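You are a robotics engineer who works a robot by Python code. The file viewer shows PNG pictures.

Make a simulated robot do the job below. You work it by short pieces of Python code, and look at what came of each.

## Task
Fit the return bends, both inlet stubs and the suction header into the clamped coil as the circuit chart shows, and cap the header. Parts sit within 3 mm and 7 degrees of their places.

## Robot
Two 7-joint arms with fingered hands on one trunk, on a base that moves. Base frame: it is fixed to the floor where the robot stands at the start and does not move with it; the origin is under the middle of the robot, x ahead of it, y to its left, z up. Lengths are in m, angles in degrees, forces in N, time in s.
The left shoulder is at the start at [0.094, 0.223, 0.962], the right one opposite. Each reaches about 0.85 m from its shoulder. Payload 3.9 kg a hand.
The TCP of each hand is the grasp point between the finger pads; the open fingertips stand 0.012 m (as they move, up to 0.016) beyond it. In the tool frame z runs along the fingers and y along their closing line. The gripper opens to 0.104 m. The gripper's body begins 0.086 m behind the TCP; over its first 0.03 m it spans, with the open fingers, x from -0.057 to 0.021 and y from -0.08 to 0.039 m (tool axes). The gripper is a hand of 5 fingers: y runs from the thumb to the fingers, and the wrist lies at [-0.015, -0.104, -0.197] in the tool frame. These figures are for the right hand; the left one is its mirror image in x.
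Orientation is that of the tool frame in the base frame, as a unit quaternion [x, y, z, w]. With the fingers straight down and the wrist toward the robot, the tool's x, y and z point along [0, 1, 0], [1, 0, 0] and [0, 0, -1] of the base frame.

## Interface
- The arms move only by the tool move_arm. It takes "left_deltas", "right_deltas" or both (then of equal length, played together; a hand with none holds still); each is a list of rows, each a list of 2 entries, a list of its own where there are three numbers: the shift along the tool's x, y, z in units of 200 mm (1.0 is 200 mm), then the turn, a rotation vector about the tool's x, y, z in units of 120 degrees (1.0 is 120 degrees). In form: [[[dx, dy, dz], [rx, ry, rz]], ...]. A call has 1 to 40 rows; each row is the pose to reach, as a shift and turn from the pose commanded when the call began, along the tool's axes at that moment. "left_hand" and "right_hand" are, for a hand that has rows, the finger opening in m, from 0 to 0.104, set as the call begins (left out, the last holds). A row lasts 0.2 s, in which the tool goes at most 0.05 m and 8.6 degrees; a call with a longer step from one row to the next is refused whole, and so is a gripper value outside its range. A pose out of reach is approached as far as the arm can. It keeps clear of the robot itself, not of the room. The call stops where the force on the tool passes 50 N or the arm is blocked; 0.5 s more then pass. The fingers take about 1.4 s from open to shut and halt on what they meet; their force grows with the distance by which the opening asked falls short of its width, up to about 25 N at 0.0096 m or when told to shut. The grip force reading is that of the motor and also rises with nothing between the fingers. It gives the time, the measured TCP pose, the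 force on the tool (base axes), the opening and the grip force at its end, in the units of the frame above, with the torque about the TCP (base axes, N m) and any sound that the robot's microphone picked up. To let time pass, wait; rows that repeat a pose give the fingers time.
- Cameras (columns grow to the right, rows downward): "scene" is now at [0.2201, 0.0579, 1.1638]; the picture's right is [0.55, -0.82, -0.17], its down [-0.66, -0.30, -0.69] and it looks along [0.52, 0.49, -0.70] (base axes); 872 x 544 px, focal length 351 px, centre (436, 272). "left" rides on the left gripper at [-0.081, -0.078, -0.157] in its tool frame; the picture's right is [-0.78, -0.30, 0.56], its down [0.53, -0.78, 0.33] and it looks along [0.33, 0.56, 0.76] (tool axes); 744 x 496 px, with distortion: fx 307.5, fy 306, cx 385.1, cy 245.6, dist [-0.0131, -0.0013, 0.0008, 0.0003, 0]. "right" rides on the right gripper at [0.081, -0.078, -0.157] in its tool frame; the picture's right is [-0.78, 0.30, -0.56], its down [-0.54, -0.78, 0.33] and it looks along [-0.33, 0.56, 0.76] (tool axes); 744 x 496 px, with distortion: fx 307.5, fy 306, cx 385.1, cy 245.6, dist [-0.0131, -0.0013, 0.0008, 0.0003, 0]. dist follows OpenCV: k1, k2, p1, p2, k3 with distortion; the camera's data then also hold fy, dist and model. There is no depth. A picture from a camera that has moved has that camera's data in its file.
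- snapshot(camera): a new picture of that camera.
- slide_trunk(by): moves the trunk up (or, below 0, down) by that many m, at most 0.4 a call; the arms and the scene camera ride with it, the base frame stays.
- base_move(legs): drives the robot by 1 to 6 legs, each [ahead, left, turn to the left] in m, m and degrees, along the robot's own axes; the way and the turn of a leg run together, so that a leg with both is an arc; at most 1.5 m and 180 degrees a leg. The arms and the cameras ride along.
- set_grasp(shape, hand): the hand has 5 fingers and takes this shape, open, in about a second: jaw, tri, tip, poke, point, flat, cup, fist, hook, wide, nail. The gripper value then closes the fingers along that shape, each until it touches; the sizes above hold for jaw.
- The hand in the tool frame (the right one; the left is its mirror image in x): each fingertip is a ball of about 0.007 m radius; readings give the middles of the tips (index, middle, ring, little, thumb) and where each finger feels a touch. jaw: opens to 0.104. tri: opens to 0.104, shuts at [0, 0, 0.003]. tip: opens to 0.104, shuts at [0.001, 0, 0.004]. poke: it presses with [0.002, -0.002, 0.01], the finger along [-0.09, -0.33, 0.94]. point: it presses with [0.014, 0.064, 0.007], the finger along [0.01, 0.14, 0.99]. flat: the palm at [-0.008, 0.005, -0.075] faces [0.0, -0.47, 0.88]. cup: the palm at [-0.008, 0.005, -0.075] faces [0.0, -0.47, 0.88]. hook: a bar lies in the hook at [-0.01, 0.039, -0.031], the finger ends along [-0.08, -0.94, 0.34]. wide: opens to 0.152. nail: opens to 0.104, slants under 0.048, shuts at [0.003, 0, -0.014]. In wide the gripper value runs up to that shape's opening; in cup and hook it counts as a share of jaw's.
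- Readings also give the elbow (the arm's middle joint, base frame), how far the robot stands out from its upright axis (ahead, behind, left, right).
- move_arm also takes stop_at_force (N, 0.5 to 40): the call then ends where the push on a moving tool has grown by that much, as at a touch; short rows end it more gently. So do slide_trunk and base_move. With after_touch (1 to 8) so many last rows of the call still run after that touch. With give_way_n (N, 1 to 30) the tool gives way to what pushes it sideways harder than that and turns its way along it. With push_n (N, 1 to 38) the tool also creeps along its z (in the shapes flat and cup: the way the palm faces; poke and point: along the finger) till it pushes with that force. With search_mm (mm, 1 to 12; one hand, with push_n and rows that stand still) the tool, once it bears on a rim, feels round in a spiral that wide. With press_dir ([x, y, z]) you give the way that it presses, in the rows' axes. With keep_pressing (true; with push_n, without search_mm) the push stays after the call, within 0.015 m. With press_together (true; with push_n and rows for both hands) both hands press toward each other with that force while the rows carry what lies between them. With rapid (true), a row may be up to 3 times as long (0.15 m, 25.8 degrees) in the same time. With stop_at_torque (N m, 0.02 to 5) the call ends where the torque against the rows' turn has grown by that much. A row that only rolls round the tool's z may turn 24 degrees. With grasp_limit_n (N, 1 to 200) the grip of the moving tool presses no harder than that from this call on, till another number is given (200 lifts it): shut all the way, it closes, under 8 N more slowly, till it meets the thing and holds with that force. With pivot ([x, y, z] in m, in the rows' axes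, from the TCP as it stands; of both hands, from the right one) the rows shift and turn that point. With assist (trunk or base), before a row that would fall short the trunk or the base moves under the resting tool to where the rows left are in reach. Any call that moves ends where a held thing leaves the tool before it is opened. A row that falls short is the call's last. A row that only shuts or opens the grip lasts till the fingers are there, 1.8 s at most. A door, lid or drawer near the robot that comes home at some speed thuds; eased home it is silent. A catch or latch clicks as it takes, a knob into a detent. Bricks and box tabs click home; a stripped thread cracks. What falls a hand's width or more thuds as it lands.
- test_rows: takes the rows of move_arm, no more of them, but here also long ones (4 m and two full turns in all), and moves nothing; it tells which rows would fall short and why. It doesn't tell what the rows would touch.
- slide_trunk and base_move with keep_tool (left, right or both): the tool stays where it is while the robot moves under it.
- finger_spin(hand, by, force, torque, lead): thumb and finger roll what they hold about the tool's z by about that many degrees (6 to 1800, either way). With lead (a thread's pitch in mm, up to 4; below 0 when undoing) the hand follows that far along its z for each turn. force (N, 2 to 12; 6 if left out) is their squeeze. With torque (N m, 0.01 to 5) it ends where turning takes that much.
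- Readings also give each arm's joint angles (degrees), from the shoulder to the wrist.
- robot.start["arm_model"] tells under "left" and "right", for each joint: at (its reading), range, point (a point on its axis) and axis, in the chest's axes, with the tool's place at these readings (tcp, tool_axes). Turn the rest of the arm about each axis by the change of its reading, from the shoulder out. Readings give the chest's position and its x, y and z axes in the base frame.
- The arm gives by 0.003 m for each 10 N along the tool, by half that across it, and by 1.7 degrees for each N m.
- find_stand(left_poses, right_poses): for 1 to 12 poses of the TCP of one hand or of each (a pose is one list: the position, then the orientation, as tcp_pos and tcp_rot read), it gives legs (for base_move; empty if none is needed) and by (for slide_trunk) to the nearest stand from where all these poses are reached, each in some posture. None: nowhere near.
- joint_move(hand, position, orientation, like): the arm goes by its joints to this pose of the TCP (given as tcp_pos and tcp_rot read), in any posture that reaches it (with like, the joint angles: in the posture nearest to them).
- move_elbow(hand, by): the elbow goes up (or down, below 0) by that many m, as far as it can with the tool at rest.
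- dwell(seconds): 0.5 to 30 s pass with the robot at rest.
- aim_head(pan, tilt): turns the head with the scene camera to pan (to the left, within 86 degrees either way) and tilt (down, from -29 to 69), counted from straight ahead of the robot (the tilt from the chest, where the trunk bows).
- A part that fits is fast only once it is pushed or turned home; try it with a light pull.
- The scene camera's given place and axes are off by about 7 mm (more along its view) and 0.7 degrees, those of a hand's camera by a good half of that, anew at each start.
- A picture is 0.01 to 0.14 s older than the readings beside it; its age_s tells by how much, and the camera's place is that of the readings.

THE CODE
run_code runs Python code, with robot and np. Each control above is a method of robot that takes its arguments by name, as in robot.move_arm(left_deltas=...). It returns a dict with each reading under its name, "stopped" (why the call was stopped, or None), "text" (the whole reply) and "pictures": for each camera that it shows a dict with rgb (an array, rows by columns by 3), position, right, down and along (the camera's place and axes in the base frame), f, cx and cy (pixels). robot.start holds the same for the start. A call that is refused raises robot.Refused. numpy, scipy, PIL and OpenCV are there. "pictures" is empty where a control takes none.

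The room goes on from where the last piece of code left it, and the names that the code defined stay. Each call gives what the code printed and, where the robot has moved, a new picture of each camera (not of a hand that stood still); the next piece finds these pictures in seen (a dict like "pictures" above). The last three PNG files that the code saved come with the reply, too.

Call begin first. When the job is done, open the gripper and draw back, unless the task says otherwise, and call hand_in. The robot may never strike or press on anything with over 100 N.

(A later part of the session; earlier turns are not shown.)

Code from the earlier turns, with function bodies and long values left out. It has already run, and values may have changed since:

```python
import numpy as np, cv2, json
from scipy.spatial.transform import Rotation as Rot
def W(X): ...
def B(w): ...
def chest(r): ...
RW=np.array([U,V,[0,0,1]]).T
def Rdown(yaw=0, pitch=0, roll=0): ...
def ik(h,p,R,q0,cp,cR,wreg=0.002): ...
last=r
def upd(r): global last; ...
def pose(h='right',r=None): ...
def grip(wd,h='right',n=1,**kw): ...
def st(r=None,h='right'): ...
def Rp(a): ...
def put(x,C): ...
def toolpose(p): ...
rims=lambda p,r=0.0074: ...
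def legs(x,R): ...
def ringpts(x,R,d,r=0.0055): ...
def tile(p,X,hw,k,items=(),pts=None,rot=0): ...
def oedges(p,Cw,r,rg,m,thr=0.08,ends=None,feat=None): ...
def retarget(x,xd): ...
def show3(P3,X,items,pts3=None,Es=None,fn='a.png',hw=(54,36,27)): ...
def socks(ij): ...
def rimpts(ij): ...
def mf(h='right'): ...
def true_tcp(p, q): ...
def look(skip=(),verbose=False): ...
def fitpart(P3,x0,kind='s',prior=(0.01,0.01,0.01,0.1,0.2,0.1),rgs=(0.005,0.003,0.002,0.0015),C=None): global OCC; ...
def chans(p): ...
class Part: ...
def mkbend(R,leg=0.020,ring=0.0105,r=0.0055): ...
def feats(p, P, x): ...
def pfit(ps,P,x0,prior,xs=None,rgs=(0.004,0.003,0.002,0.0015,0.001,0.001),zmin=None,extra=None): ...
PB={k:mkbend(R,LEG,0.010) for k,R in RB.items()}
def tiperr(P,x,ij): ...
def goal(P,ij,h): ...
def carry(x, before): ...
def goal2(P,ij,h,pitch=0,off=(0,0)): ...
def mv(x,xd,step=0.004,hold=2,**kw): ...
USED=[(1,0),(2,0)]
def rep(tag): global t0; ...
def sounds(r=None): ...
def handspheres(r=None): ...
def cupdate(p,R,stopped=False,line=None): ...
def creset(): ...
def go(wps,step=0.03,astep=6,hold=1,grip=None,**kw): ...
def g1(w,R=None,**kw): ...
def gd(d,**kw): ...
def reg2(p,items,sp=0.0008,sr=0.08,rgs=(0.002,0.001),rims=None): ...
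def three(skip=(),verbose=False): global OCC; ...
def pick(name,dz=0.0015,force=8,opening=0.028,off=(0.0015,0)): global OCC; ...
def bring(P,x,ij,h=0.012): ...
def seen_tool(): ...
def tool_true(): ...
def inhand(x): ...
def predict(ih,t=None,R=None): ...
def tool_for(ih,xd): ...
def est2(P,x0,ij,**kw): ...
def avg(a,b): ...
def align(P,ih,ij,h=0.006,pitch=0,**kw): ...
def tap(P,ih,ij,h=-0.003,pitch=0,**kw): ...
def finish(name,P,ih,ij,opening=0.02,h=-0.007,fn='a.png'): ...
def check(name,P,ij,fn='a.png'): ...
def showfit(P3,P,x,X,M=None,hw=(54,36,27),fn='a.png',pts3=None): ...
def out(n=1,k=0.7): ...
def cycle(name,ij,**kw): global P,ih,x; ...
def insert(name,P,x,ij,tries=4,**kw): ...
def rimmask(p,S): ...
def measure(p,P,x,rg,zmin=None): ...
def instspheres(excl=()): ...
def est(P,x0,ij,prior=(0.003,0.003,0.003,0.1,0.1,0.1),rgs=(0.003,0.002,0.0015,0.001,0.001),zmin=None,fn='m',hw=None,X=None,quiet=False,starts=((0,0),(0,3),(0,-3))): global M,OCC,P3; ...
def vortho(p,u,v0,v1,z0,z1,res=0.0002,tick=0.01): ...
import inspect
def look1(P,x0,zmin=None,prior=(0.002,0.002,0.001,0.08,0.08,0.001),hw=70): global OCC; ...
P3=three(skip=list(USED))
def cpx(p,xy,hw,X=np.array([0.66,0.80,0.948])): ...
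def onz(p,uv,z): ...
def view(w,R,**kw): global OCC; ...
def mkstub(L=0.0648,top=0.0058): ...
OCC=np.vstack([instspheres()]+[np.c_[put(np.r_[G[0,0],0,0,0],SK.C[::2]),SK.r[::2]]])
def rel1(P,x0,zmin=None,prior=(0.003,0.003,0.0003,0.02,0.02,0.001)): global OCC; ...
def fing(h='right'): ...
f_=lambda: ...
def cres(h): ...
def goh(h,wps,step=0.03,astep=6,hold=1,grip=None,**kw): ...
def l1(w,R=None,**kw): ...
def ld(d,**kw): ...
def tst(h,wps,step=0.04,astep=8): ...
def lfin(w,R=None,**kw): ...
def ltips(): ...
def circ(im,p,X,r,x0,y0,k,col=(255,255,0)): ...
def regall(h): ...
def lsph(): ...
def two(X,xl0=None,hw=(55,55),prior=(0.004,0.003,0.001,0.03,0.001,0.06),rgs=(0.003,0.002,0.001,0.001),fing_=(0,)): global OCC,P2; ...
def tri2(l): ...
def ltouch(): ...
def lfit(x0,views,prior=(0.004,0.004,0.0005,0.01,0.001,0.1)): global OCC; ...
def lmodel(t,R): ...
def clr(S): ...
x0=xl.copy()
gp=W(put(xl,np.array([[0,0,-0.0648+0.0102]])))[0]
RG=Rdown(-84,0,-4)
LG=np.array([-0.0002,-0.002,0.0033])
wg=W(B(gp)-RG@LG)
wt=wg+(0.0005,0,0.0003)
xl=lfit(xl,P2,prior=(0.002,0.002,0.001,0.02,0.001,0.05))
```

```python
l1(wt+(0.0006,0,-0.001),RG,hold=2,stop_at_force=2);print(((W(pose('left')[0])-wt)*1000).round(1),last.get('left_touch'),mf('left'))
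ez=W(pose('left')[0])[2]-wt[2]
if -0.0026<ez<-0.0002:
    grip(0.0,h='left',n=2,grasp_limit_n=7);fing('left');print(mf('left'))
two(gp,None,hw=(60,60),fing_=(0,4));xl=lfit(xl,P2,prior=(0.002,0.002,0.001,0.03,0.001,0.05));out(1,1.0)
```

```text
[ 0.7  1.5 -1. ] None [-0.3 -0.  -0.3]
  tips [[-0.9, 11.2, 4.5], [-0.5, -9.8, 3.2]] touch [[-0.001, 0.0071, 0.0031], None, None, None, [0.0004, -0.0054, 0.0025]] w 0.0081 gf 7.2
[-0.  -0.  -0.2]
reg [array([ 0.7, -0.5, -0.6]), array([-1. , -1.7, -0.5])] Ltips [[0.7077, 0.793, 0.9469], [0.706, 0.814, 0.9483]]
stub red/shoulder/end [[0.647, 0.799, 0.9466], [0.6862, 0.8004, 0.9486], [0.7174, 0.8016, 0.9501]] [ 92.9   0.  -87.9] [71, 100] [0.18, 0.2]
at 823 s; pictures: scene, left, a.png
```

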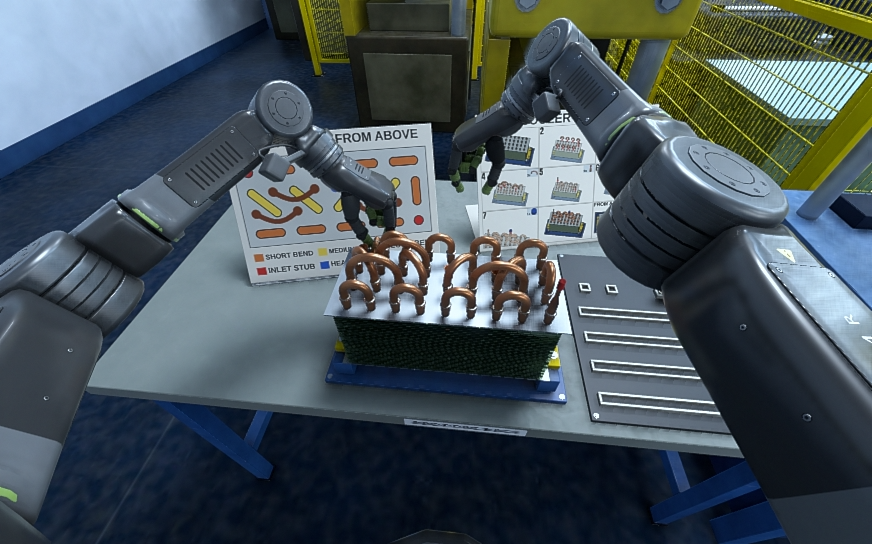

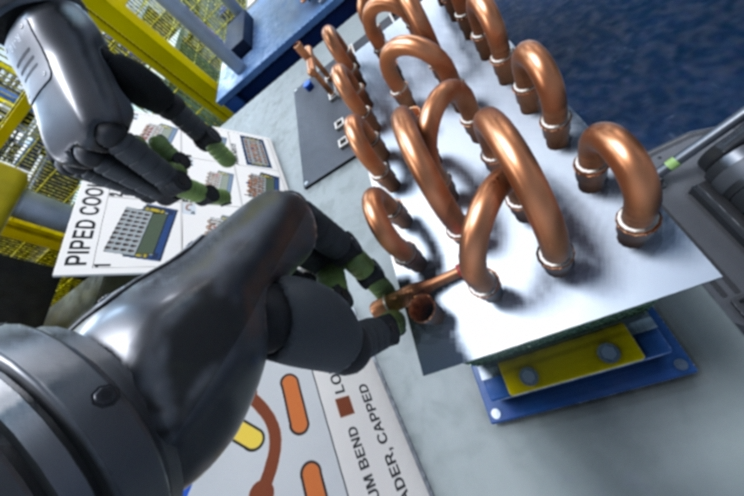

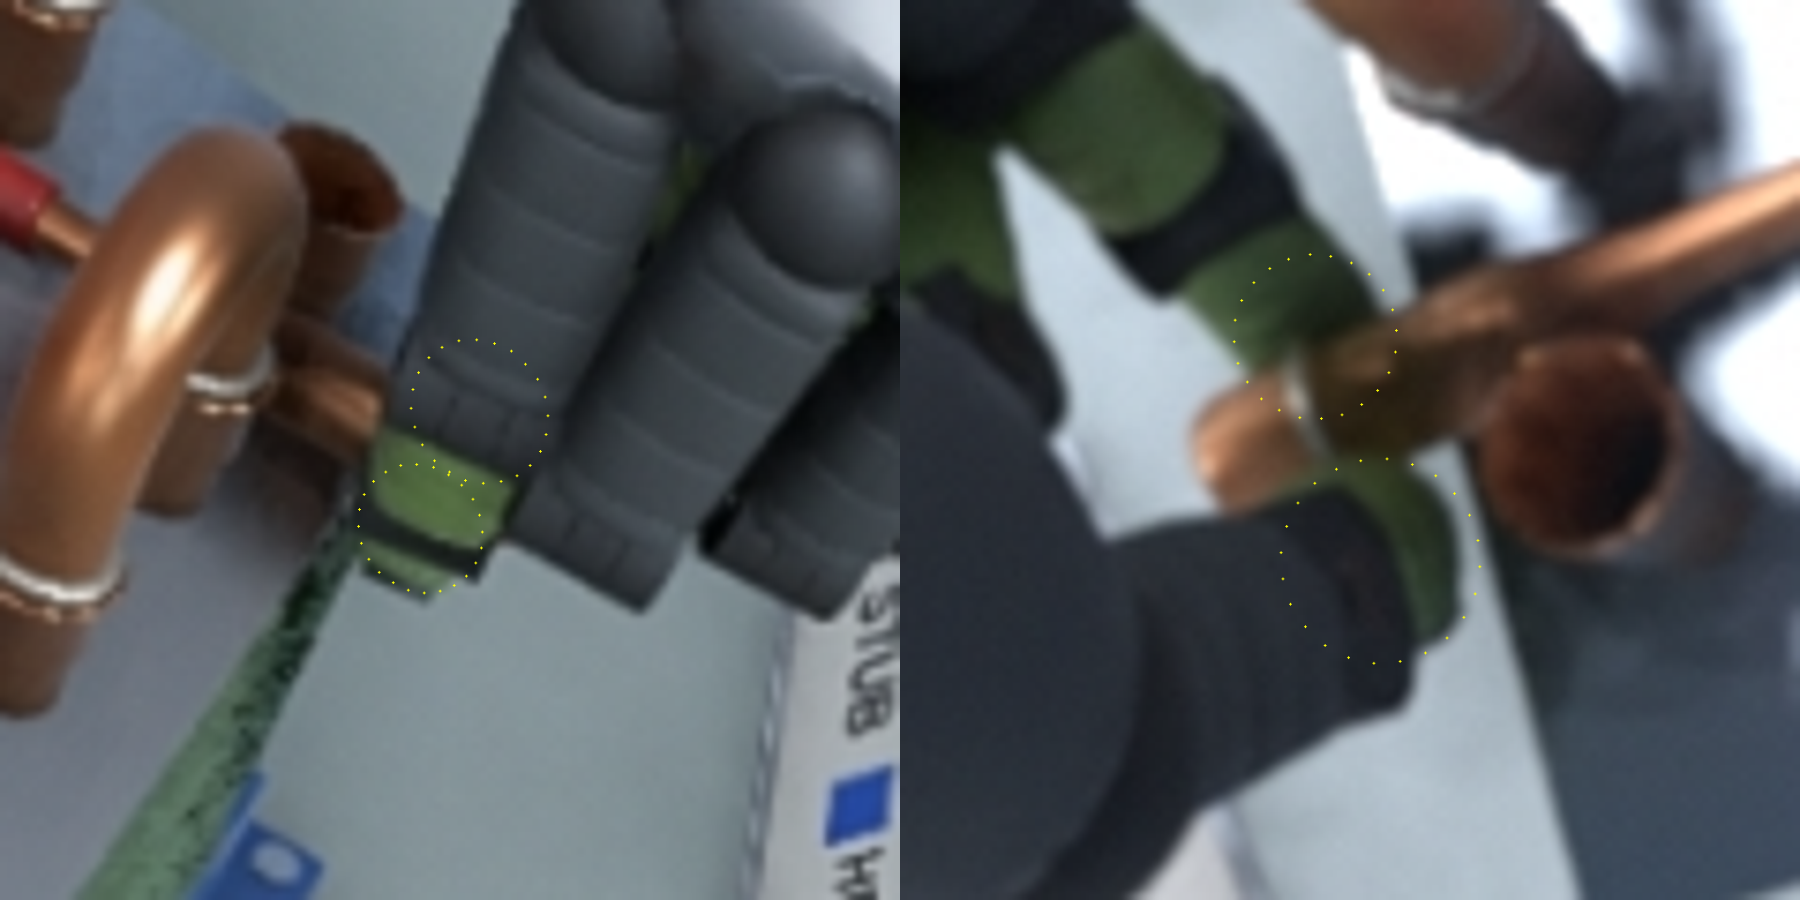

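```python
def lcarry(x,before):
    t0,R0=before;t1,R1=pose('left');D=R1@R0.T;Rn=RW.T@D@Rp(x[3:6]);return np.r_[W(t1+D@(B(x[:3])-t0)),Rot.from_matrix(Rn).as_euler('xyz')]
b=pose('left');xs0=xl.copy()
ld((0.002,0,0.006),step=0.0015,hold=2,stop_at_force=3);fing('left')
two((0.69,0.80,0.955),None,hw=(60,70),fing_=(0,4));xl=lfit(lcarry(xs0,b),P2,prior=(0.003,0.003,0.003,0.08,0.001,0.08))
upd(robot.dwell(seconds=5));fing('left')
two((0.69,0.80,0.955),None,hw=(60,70),fing_=(0,4));xl=lfit(xl,P2,prior=(0.003,0.003,0.003,0.08,0.001,0.08));out(2,1.0)
```

```text
tips [[-0.9, 11.2, 4.5], [-0.5, -9.8, 3.2]] touch [[-0.001, 0.0067, 0.0033], None, None, None, [-0.0004, -0.0049, 0.0019]] w 0.0081 gf 6.7
reg [array([ 0.7, -0.5, -0.6]), array([-1. , -3.5,  0.7])] Ltips [[0.7089, 0.7916, 0.9526], [0.7072, 0.8126, 0.954]]
stub red/shoulder/end [[0.6479, 0.7986, 0.9523], [0.6871, 0.8004, 0.9542], [0.7184, 0.8019, 0.9557]] [ 92.7  -0.  -87.3] [74, 111] [0.15, 0.21]
  tips [[-0.9, 11.2, 4.5], [-0.3, -11.2, 4.0]] touch [[-0.0007, 0.0069, 0.0031], None, None, None, [-0.001, -0.0051, 0.0033]] w 0.0065 gf 6.9
reg [array([ 0.6, -0.5, -0.5]), array([-1. , -3.6,  0.8])] Ltips [[0.7089, 0.7917, 0.9524], [0.7073, 0.8141, 0.953]]
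stub red/shoulder/end [[0.648, 0.7966, 0.9519], [0.6871, 0.8001, 0.9536], [0.7182, 0.8029, 0.955]] [ 92.5  -0.  -84.9] [70, 121] [0.14, 0.28]
at 830 s; pictures: scene, left, a.png
```

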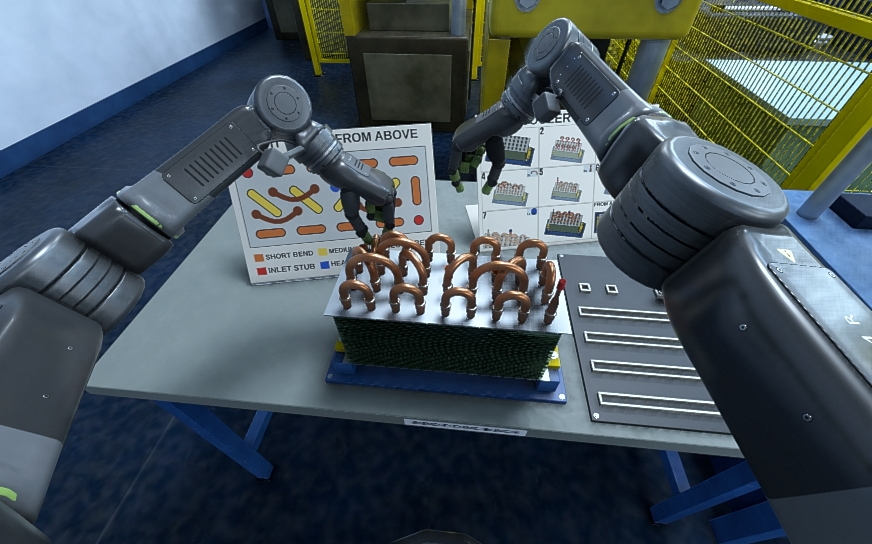

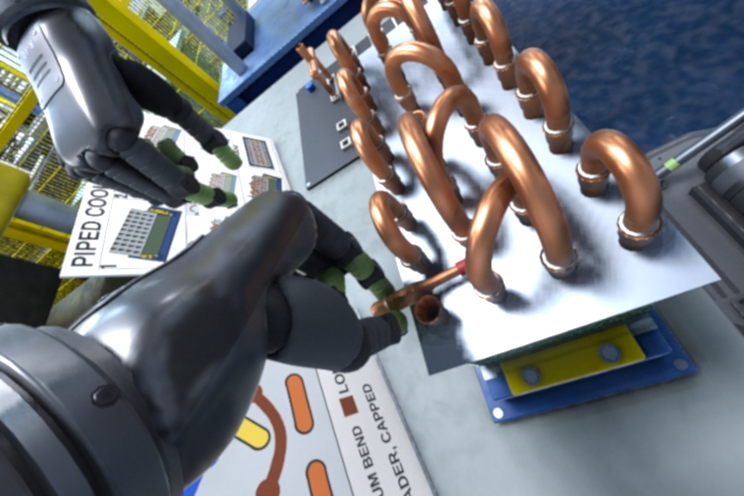

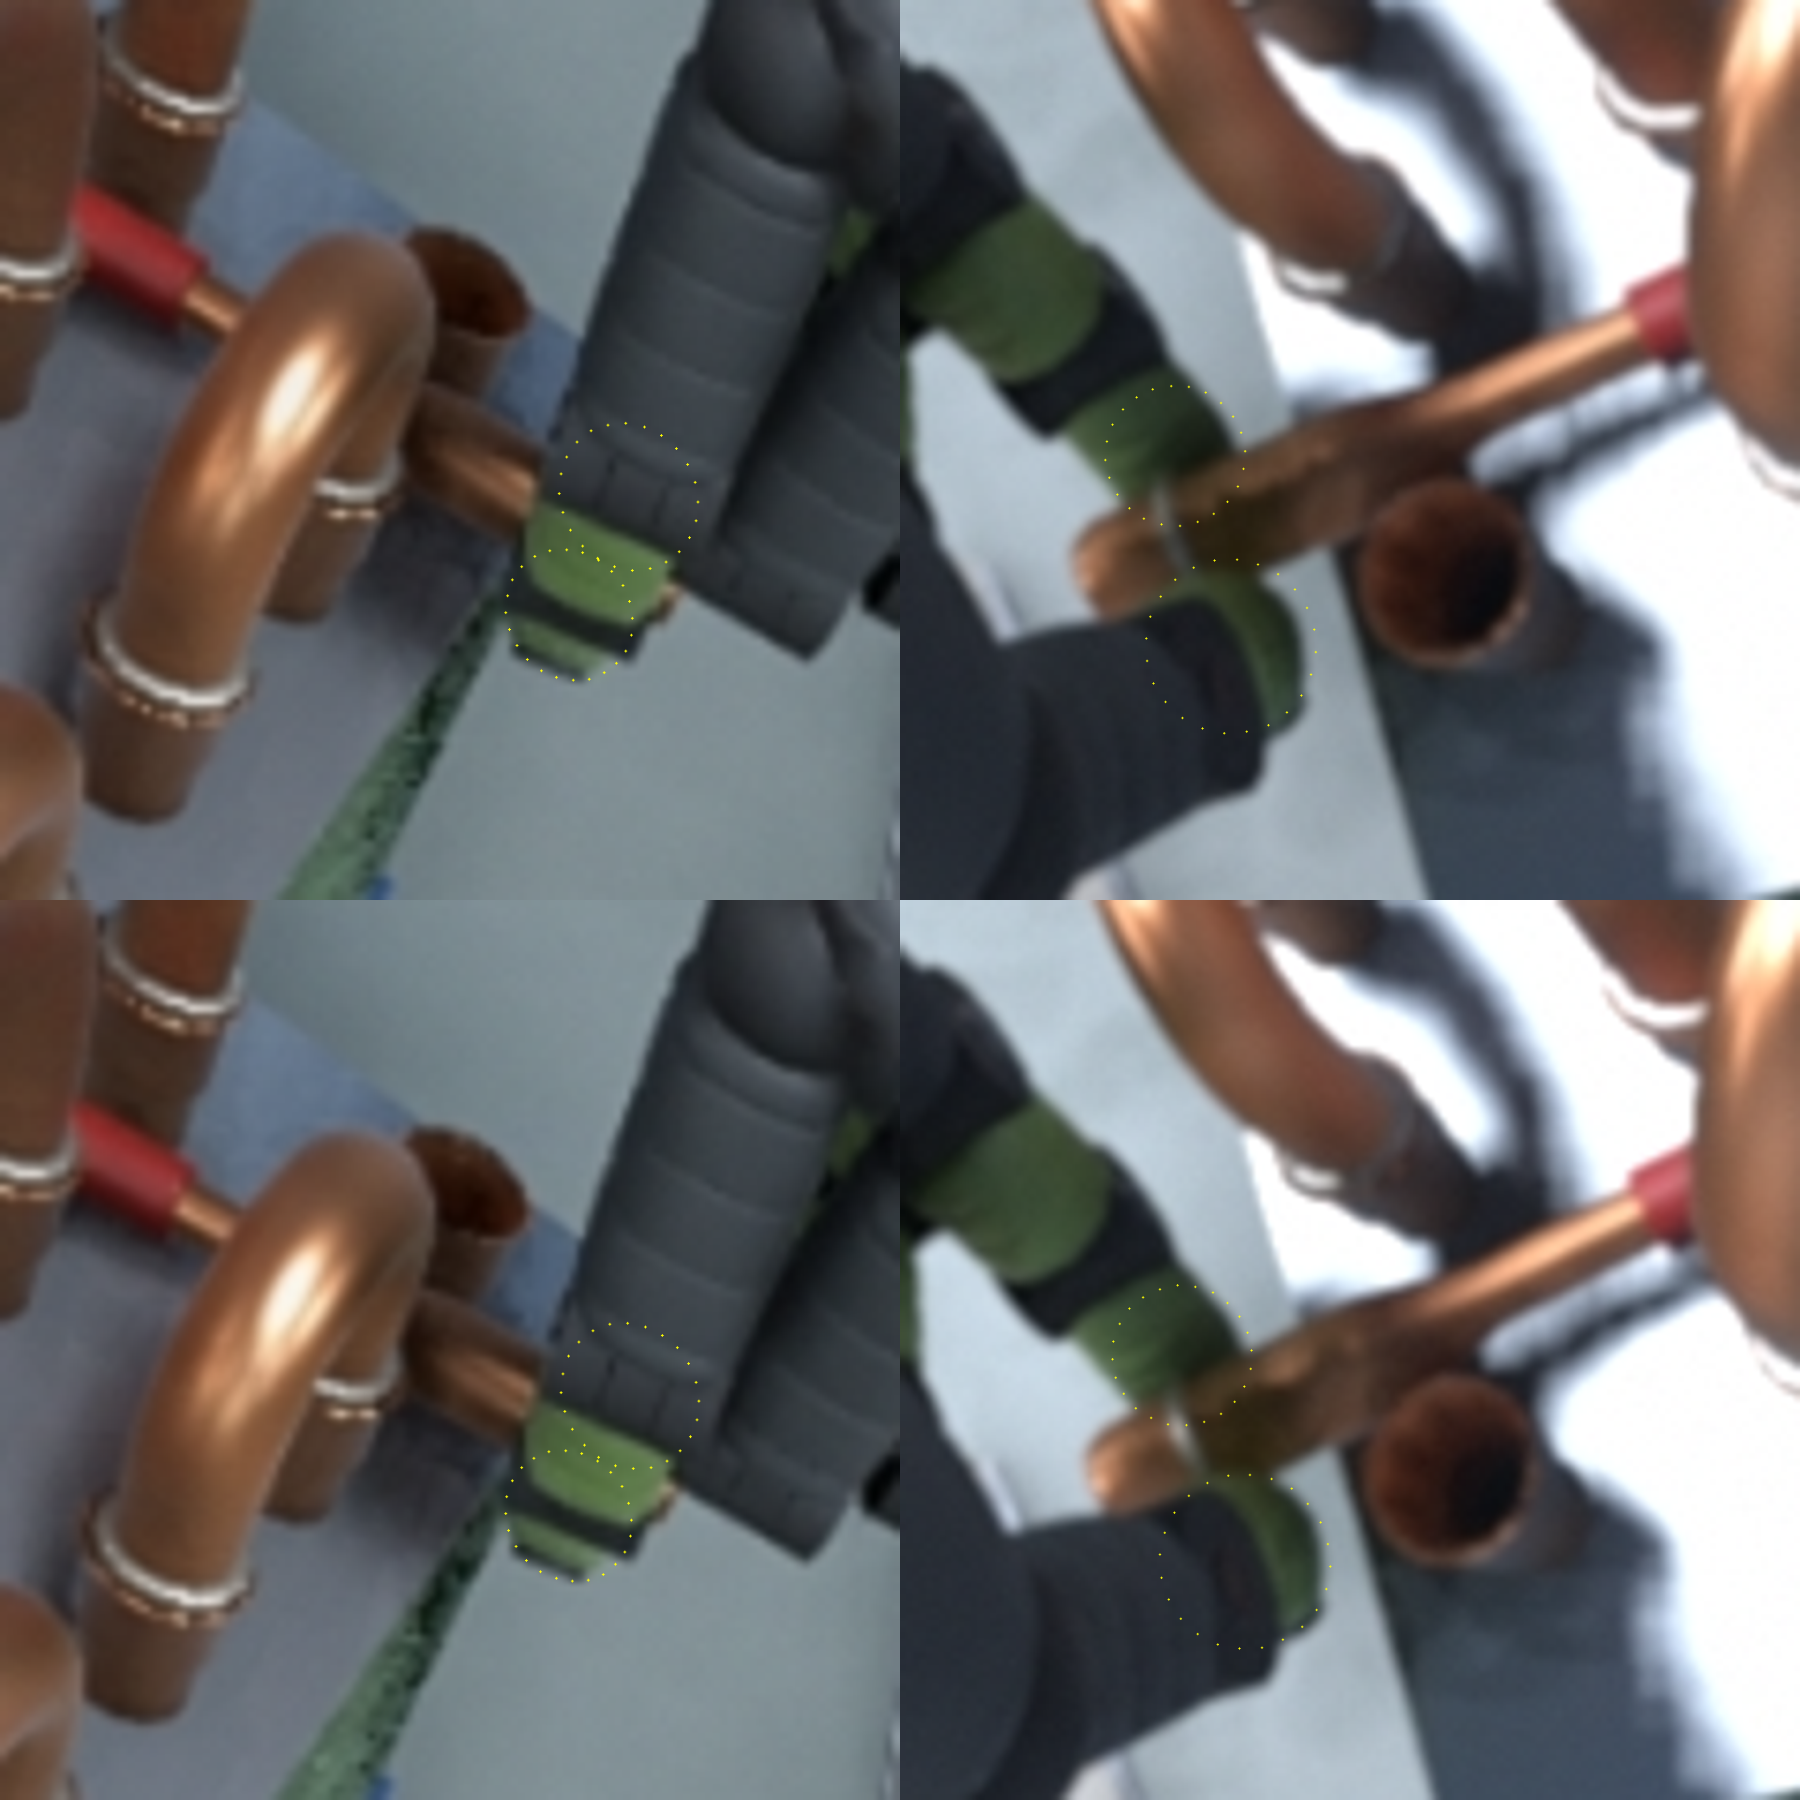

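```python
b=pose('left');xs0=xl.copy()
ld((0.025,0.002,0.001),step=0.004,hold=2,stop_at_force=2.5);fing('left')
two((0.71,0.80,0.955),None,hw=(60,70),fing_=(0,4));xl=lfit(lcarry(xs0,b),P2,prior=(0.003,0.003,0.003,0.08,0.001,0.08))
tc=last.get('left_touch')
if tc and tc[0] and tc[4] and not last['stopped'] and abs(np.degrees(xl[3])-92.5)<3:
    b=pose('left');xs0=xl.copy()
    ld((0.035,0.003,0.002),step=0.005,hold=2,stop_at_force=2.5);fing('left')
    two((0.74,0.81,0.958),None,hw=(60,70),fing_=(0,4));xl=lfit(lcarry(xs0,b),P2,prior=(0.003,0.003,0.003,0.08,0.001,0.08))
out(2,1.0)
```

```text
tips [[-0.9, 11.2, 4.5], [0.0, -11.0, 3.3]] touch [[-0.0006, 0.0073, 0.0032], None, None, None, [-0.0004, -0.0053, 0.003]] w 0.0066 gf 6.7
reg [array([ 0.7, -0.5, -0.5]), array([-1.1, -2.2, -1. ])] Ltips [[0.734, 0.7936, 0.955], [0.7328, 0.8158, 0.9562]]
stub red/shoulder/end [[0.6725, 0.7972, 0.9542], [0.7115, 0.8011, 0.9563], [0.7426, 0.8042, 0.958]] [ 93.1  -0.  -84.3] [75, 162] [0.13, 0.26]
  tips [[-0.9, 11.2, 4.5], [0.0, -11.0, 3.3]] touch [[-0.0005, 0.0064, 0.0027], None, None, None, [-0.0003, -0.0045, 0.0026]] w 0.0066 gf 7.0
reg [array([ 0.7, -0.4, -0.5]), array([-0.2, -2.2, -1.4])] Ltips [[0.7682, 0.7964, 0.956], [0.7669, 0.8186, 0.9572]]
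stub red/shoulder/end [[0.7068, 0.8008, 0.9553], [0.7458, 0.8044, 0.9577], [0.7769, 0.8073, 0.9596]] [ 93.5  -0.  -84.7] [130, 165] [0.11, 0.24]
at 834 s; pictures: scene, left, a.png
```

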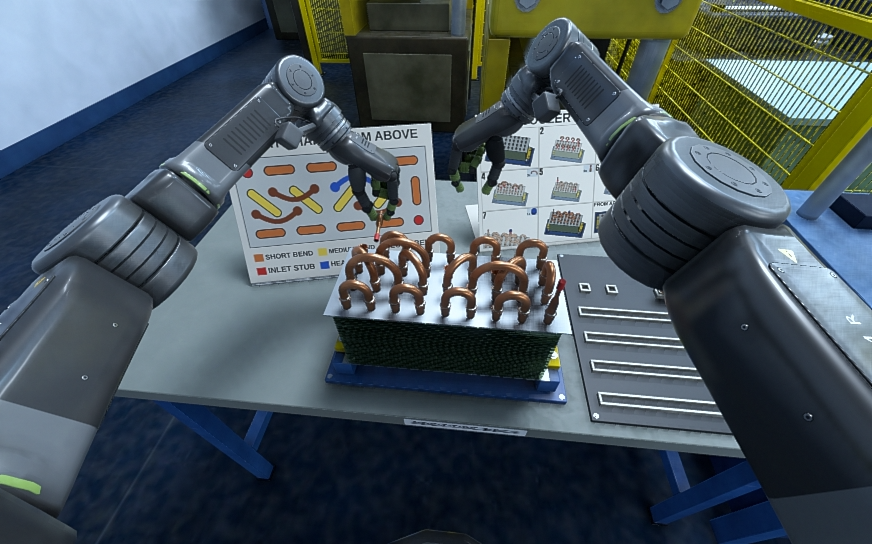

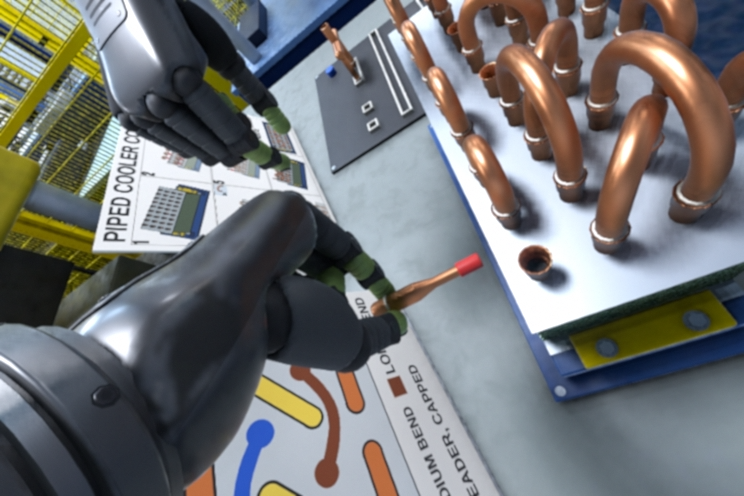

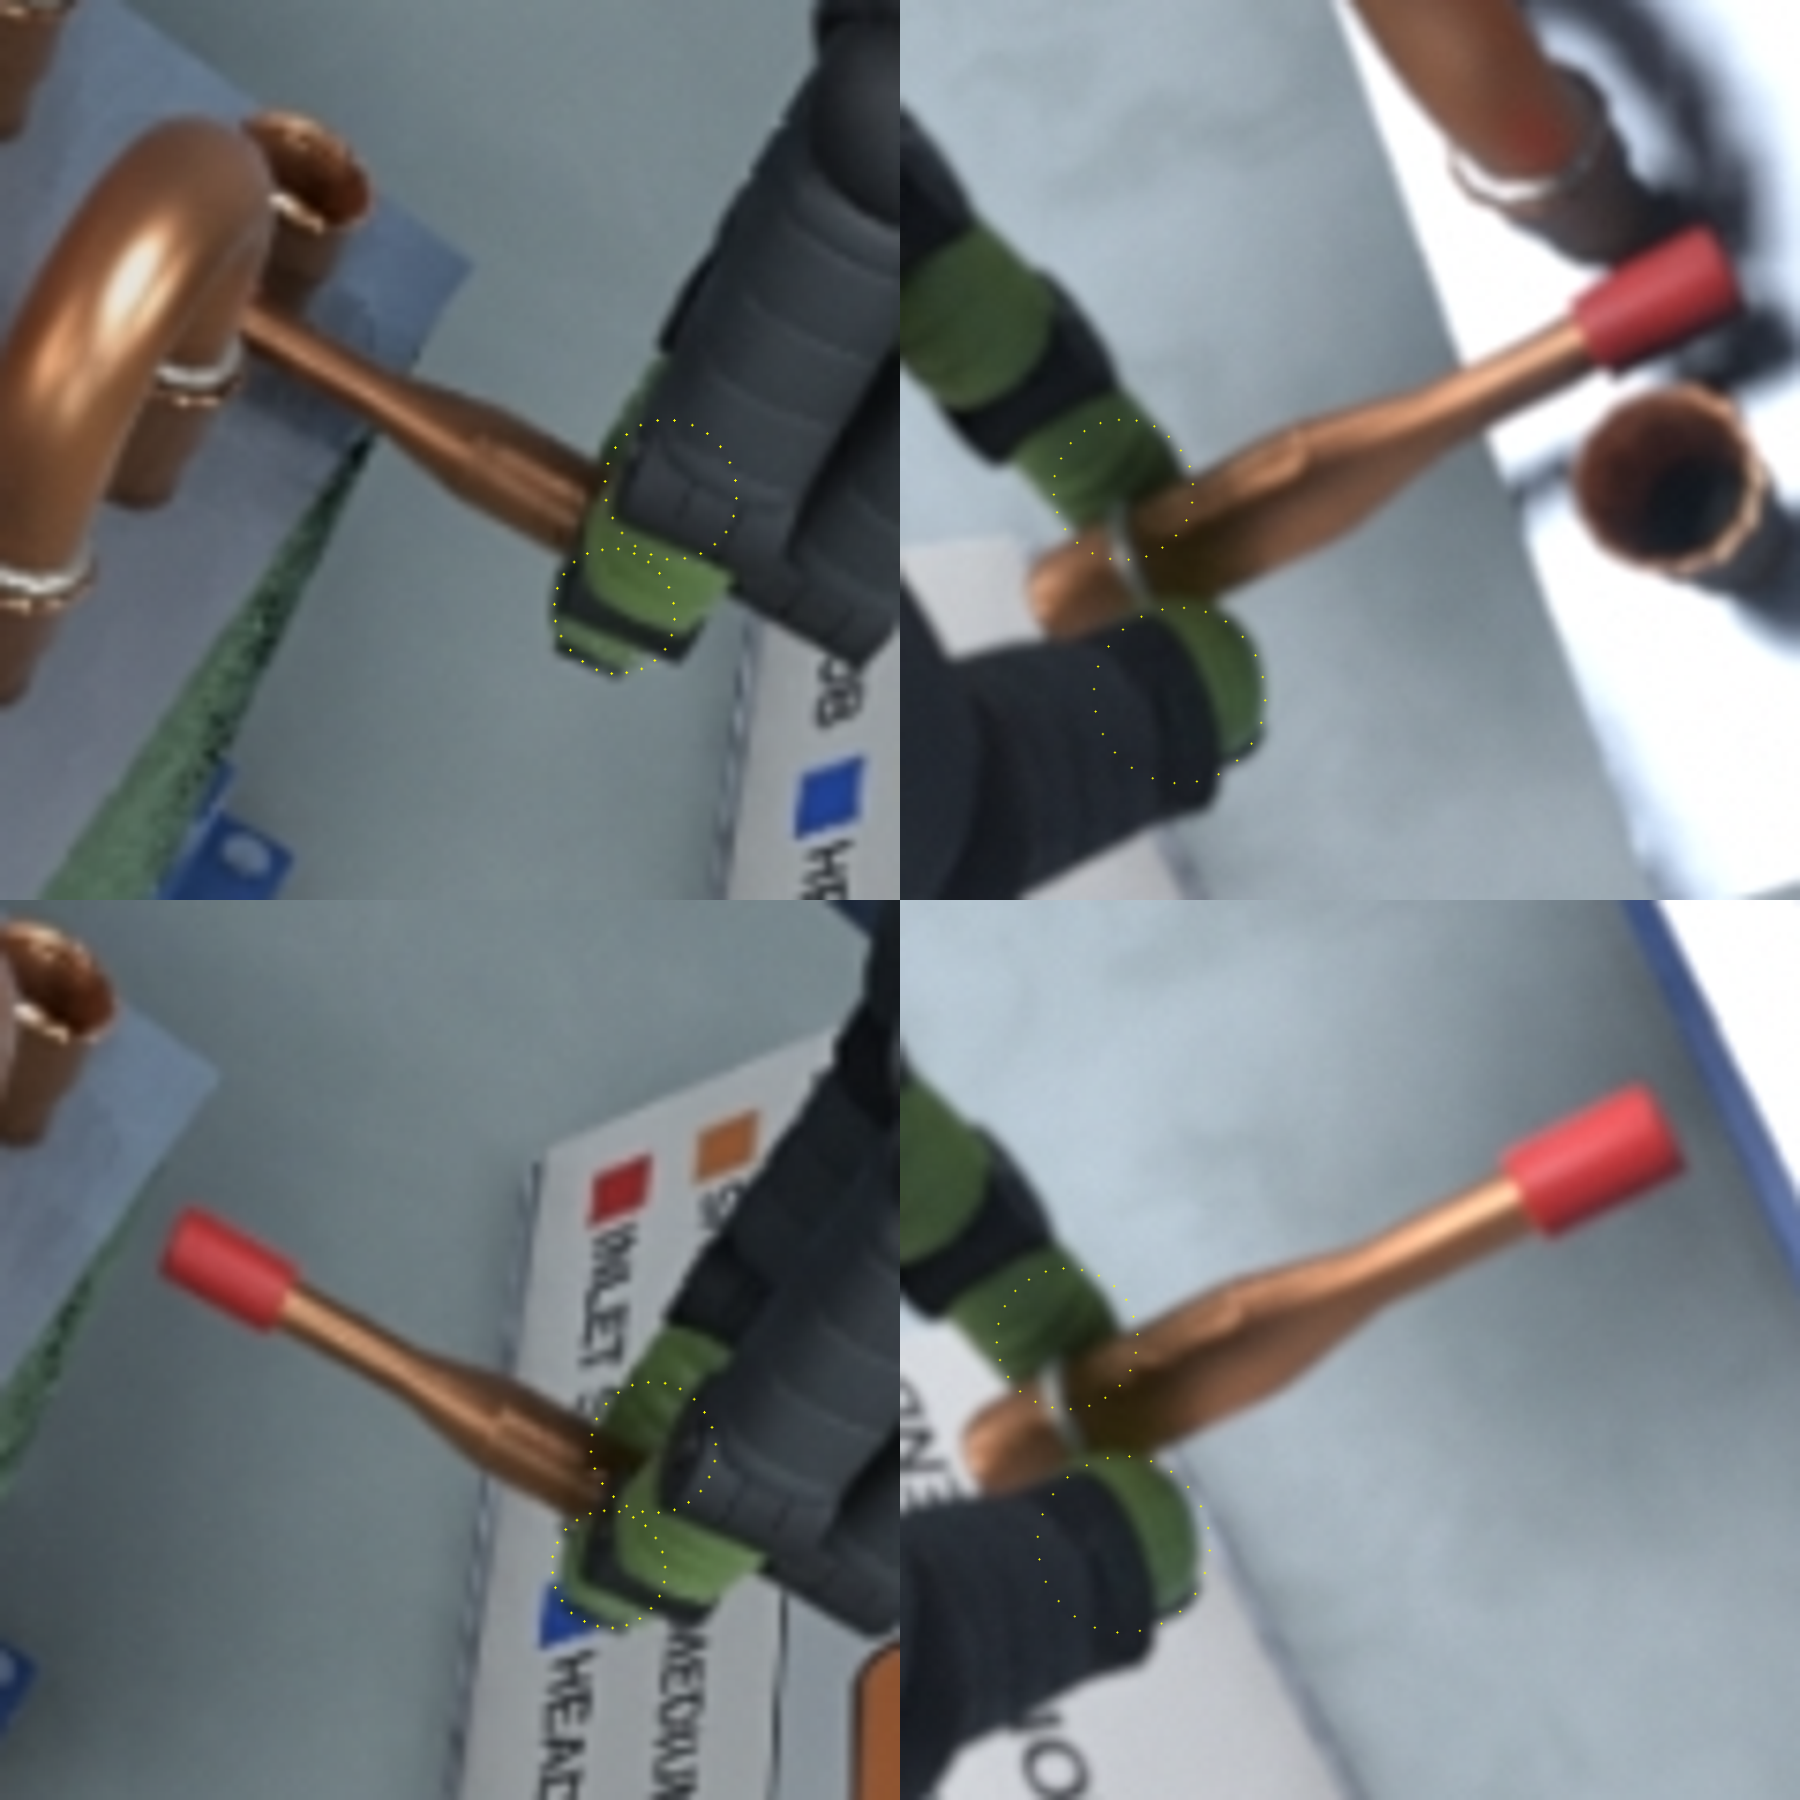

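```python
tl,Rl=pose('left');ihL=(Rl.T@(B(xl[:3])-tl),Rl.T@Rp(xl[3:6]));ax=ihL[1][:,2];print('stub axis in left tool',ax.round(3),'red tip',(ihL[0]*1000).round(1))
def lup(ax,yaw):
    zl=np.array([np.cos(np.radians(yaw)),np.sin(np.radians(yaw)),0]);xl_=np.array([0,0,-1.]);R=RW@np.array([xl_,np.cross(zl,xl_),zl]).T
    a=R@ax;c=np.cross(a,[0,0,1.]);return Rot.from_rotvec(c/np.linalg.norm(c)*np.arcsin(np.linalg.norm(c))).as_matrix()@R
HP=np.array([0.67,0.895,1.012]);RH=lup(ax,-70);wH=W(B(HP)-RH@ihL[0]);print(wH)
LW=[(W(tl)+(0.003,0,0.06),Rl),(np.array([0.72,0.92,1.06]),Rl),(np.array([0.67,0.93,1.04]),RH),(wH,RH)]
tst('left',LW)
cp,cR=chest(last);q=np.array(last['left_joint angles']);pa,Ra=tl,Rl
for w_,R_ in LW:
    for s_ in(0.25,0.5,0.75,1):
        Ri=Ra@Rot.from_rotvec(Rot.from_matrix(Ra.T@R_).as_rotvec()*s_).as_matrix();q,e,m=ik('left',pa+(B(w_)-pa)*s_,Ri,q,cp,cR)
        if not np.allclose(Ra,R_): print('   ',q.round(),round(m))
    print(q.round(),round(e,4),round(m));pa,Ra=B(w_),R_
RWP=[(np.array([0.78,0.62,1.08]),Rdown(70)),(np.array([0.68,0.66,1.10]),Rdown(0)),(HP+(0.002,0,0.07),Rdown(0)),(HP+(0.002,0,0.003),Rdown(0))]
tst('right',RWP)
```

```text
stub axis in left tool [-0.991 -0.009  0.132] red tip [-55.6   0.7   8.9]
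[0.6684 0.896  0.9557]
every row is in reach
[ 96.  24. -70.  45. 111. -91. -59.] 0.0 24
[101.  41. -76.  57. 120. -96. -61.] 0.0 19
    [ 82.  46. -50.  59. 123. -92. -40.] 23
    [ 55.  48. -20.  72. 122. -80. -16.] 35
    [ 27.  46.   2.  91. 120. -58.   9.] 44
    [  8.  36.  14. 111.  98. -37.  46.] 33
[  8.  36.  14. 111.  98. -37.  46.] 0.0 33
[  5.  21.  15. 107.  96. -42.  30.] 0.0 37
right hand would fall short: row 18, 19, 20 (row 18: the arm would meet the robot's body; short by 0.021 m and 0.0 degrees; no clear posture reaches the last pose from here; it does with the base 0.1 m ahead and 0.0 to the left; it does with the tool turned by [9.0, 12.0, 0.0] degrees about the base axes; with assist the robot looks for a place from which the rows are in reach)
at 834 s; pictures: scene
```

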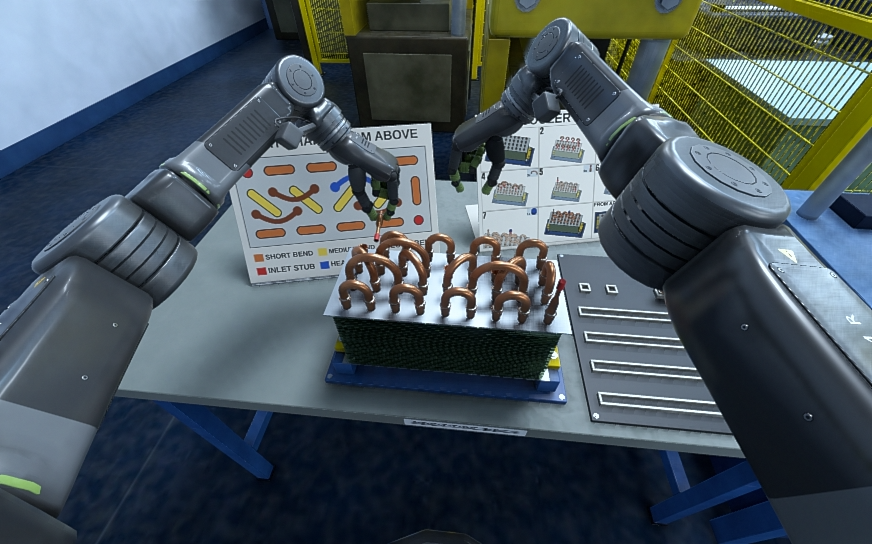

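```python
goh('left',LW[:2],step=0.012,astep=4,hold=1);fing('left')
goh('left',LW[2:3],step=0.012,astep=4,hold=1);fing('left');st(h='left')
goh('left',LW[3:],step=0.012,astep=4,hold=2);fing('left');st(h='left')
tst('right',RWP)
```

```text
tips [[-0.9, 11.2, 4.5], [0.2, -10.0, 2.4]] touch [[-0.0009, 0.0061, 0.002], None, None, None, [-0.0018, -0.0044, 0.0023]] w 0.0086 gf 7.0
  tips [[-0.9, 11.2, 4.5], [0.2, -10.9, 2.5]] touch [[-0.0013, 0.0068, 0.0033], None, None, None, [-0.0001, -0.0048, 0.002]] w 0.0068 gf 7.4
t 844.6 W [0.6698 0.9309 1.0404] pitch/roll/yaw [-178.1  -82.1 -162. ] F [-0.2  0.  -0.4] T [0.0, 0.05, 0.01] w 0.0068 gf 7.4 q [  4  60  -3 112 141 -13  16]
  tips [[-0.9, 11.2, 4.5], [0.2, -10.9, 2.5]] touch [[-0.0011, 0.0064, 0.0033], None, None, None, [-0.0006, -0.0051, 0.0019]] w 0.0068 gf 6.8
t 847.3 W [0.6683 0.8966 0.9569] pitch/roll/yaw [-177.7  -82.2 -162.3] F [-0.6 -0.2  0.1] T [0.0, 0.0, 0.01] w 0.0068 gf 6.8 q [  2  45  -5 107 134 -18   7]
right hand would fall short: row 18, 19, 20 (row 18: the arm would meet the robot's body; short by 0.021 m and 0.0 degrees; no clear posture reaches the last pose from here; it does with the base 0.1 m ahead and 0.0 to the left; it does with the tool turned by [9.0, 12.0, 0.0] degrees about the base axes; with assist the robot looks for a place from which the rows are in reach)
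at 847 s; pictures: scene, left
```

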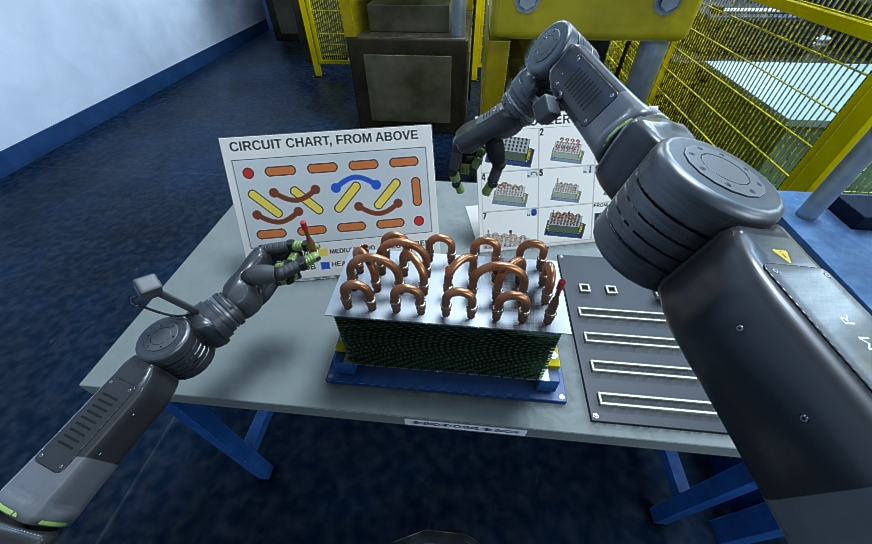

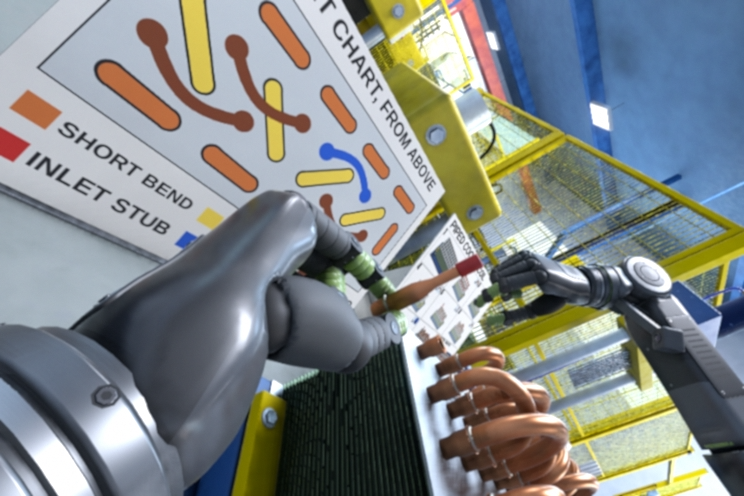

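```python
for yaw in(15,30,45):
    print(yaw);tst('right',[(np.array([0.78,0.62,1.08]),Rdown(70)),(np.array([0.70,0.70,1.10]),Rdown(yaw)),(HP+(0.002,0.005,0.07),Rdown(yaw)),(HP+(0.002,0.005,0.0),Rdown(yaw))])
```

```text
15
every row is in reach
30
every row is in reach
45
every row is in reach
at 847 s; pictures: scene
```

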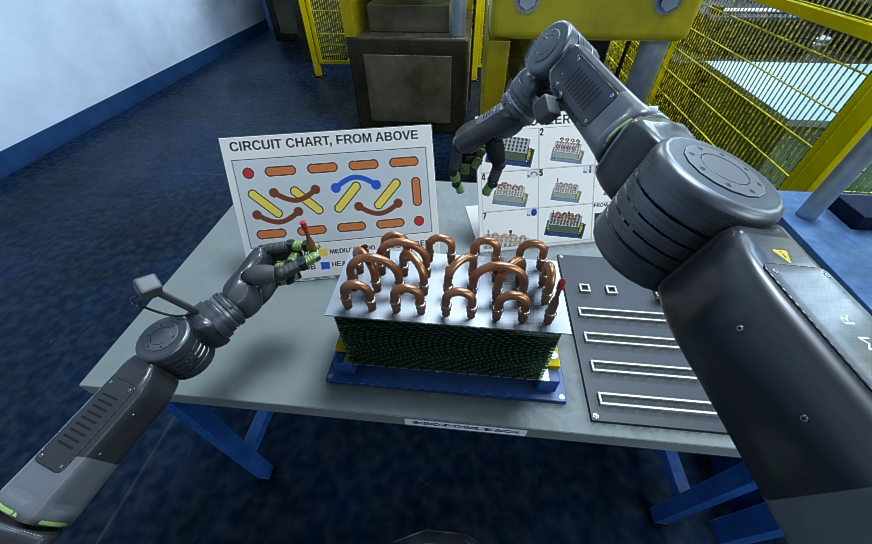

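```python
creset();RR=Rdown(25)
go([(np.array([0.78,0.62,1.08]),Rdown(70)),(np.array([0.70,0.70,1.10]),RR),(HP+(0.002,0.001,0.08),RR)],step=0.03,astep=7,hold=0,grip=0.024)
g1(HP+(0.002,0.001,0.048),RR,step=0.012,hold=2);st();fing('left')
def est3(x0,prior=(0.003,0.003,0.003,0.06,0.06,0.001),hw=(60,60,35)):
    global OCC,P3
    P3=list(three(skip=list(USED)));OCC=np.vstack([lsph(),handspheres()]);P3[1]=regall('left')
    OCC=np.vstack([lsph(),handspheres(),instspheres()])
    x,info,M=pfit(P3,PB['t'],x0,prior,rgs=(0.004,0.003,0.002,0.001,0.001));t,R=tool_true()
    print('stub',x[:3].round(4),np.degrees(x[3:5]).round(1),info['n'],info['med'],info['sh'],'in right tool',(R.T@(B(x[:3])-t)*1000).round(1),(pose()[1].T@(B(x[:3])-pose()[0])*1000).round(1))
    showfit(P3,PB['t'],x,put(x,PB['t'].C).mean(0)+(0,0,0.01),None,hw,'m',None);return x
tl,Rl=pose('left');x=est3(np.r_[W(tl+Rl@ihL[0]),0,0,0]);out(1,1.0)
```

```text
t 852.9 W [0.6716 0.896  1.0587] pitch/roll/yaw [ 0.4  0.1 25.1] F [ 0.1  0.4 -0.4] T [-0.02, 0.01, 0.0] w 0.0224 gf 0.1 q [115 -17 -93  59  81 -70  56]
  tips [[-0.9, 11.2, 4.5], [0.1, -10.8, 3.6]] touch [[-0.0011, 0.0074, 0.0028], None, None, None, [0.0001, -0.0045, 0.003]] w 0.0068 gf 7.0
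Traceback (most recent call last):
  File "code56", line 50, in three
    reg2(ps,inst,sp=0.002,sr=0.1,rims=(None,skip)))
    ~~~~^^^^^^^^^^^^^^^^^^^^^^^^^^^^^^^^^^^^^^^^^^
  File "code56", line 33, in reg2
    E=edges(q,G,gfit[5],rg,rims[0],rims[1]) if rims else []
      ~~~~~^^^^^^^^^^^^^^^^^^^^^^^^^^^^^^^^
  File "code18", line 9, in edges
    c=circ[farmask(p,X,-0.05)]
           ~~~~~~~^^^^^^^^^^^
  File "code17", line 31, in farmask
    return (circ@d>lim) if t>0.15 else np.ones(len(circ),bool)
            ~~~~^~
ValueError: matmul: Input operand 0 does not have enough dimensions (has 0, gufunc core with signature (n?,k),(k,m?)->(n?,m?) requires 1)
at 853 s; pictures: scene, right
```

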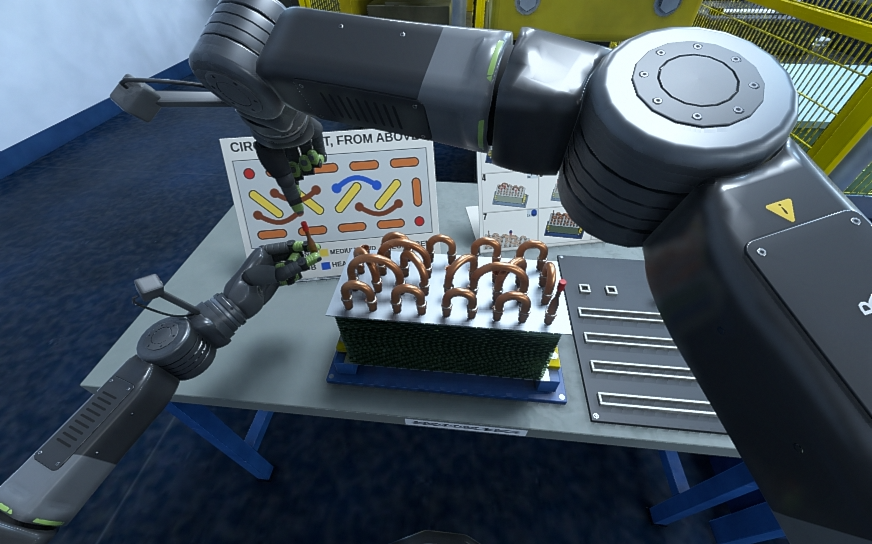

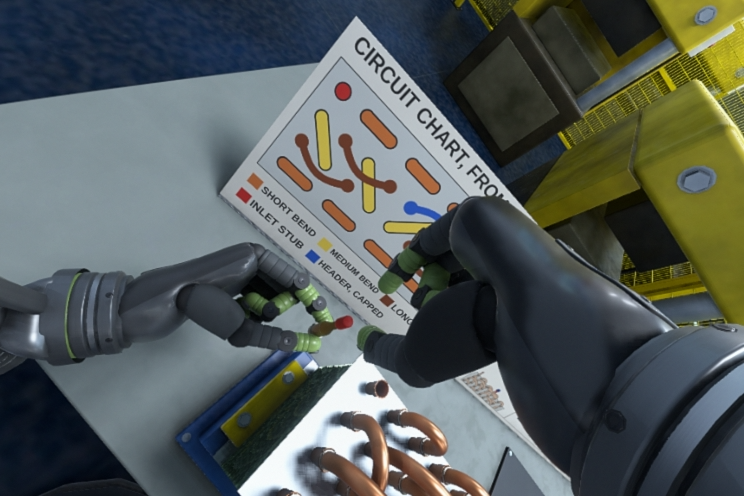

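```python
dcirc=circ
ang=np.radians(np.arange(0,360,10));circ=np.stack([np.cos(ang),np.sin(ang),0*ang],-1)
exec(inspect.getsource(two).replace('circ(im','dcirc(im'))
tl,Rl=pose('left');x=est3(np.r_[W(tl+Rl@ihL[0]),0,0,0]);out(1,1.0);print(W(tl+Rl@ihL[0]))
```

```text
stub [0.6662 0.8956 1.0108] [ 1.1 -0.3] [134, 136, 118] [0.23, 0.21, 0.32] [ 0.  -0.1 -0.1  0.   1.1  0.   0.  -0.1 -0.1] in right tool [ 1.1 -3.7 49.7] [ 1.9 -5.3 47.8]
[0.6696 0.896  1.013 ]
at 853 s; pictures: a.png
```

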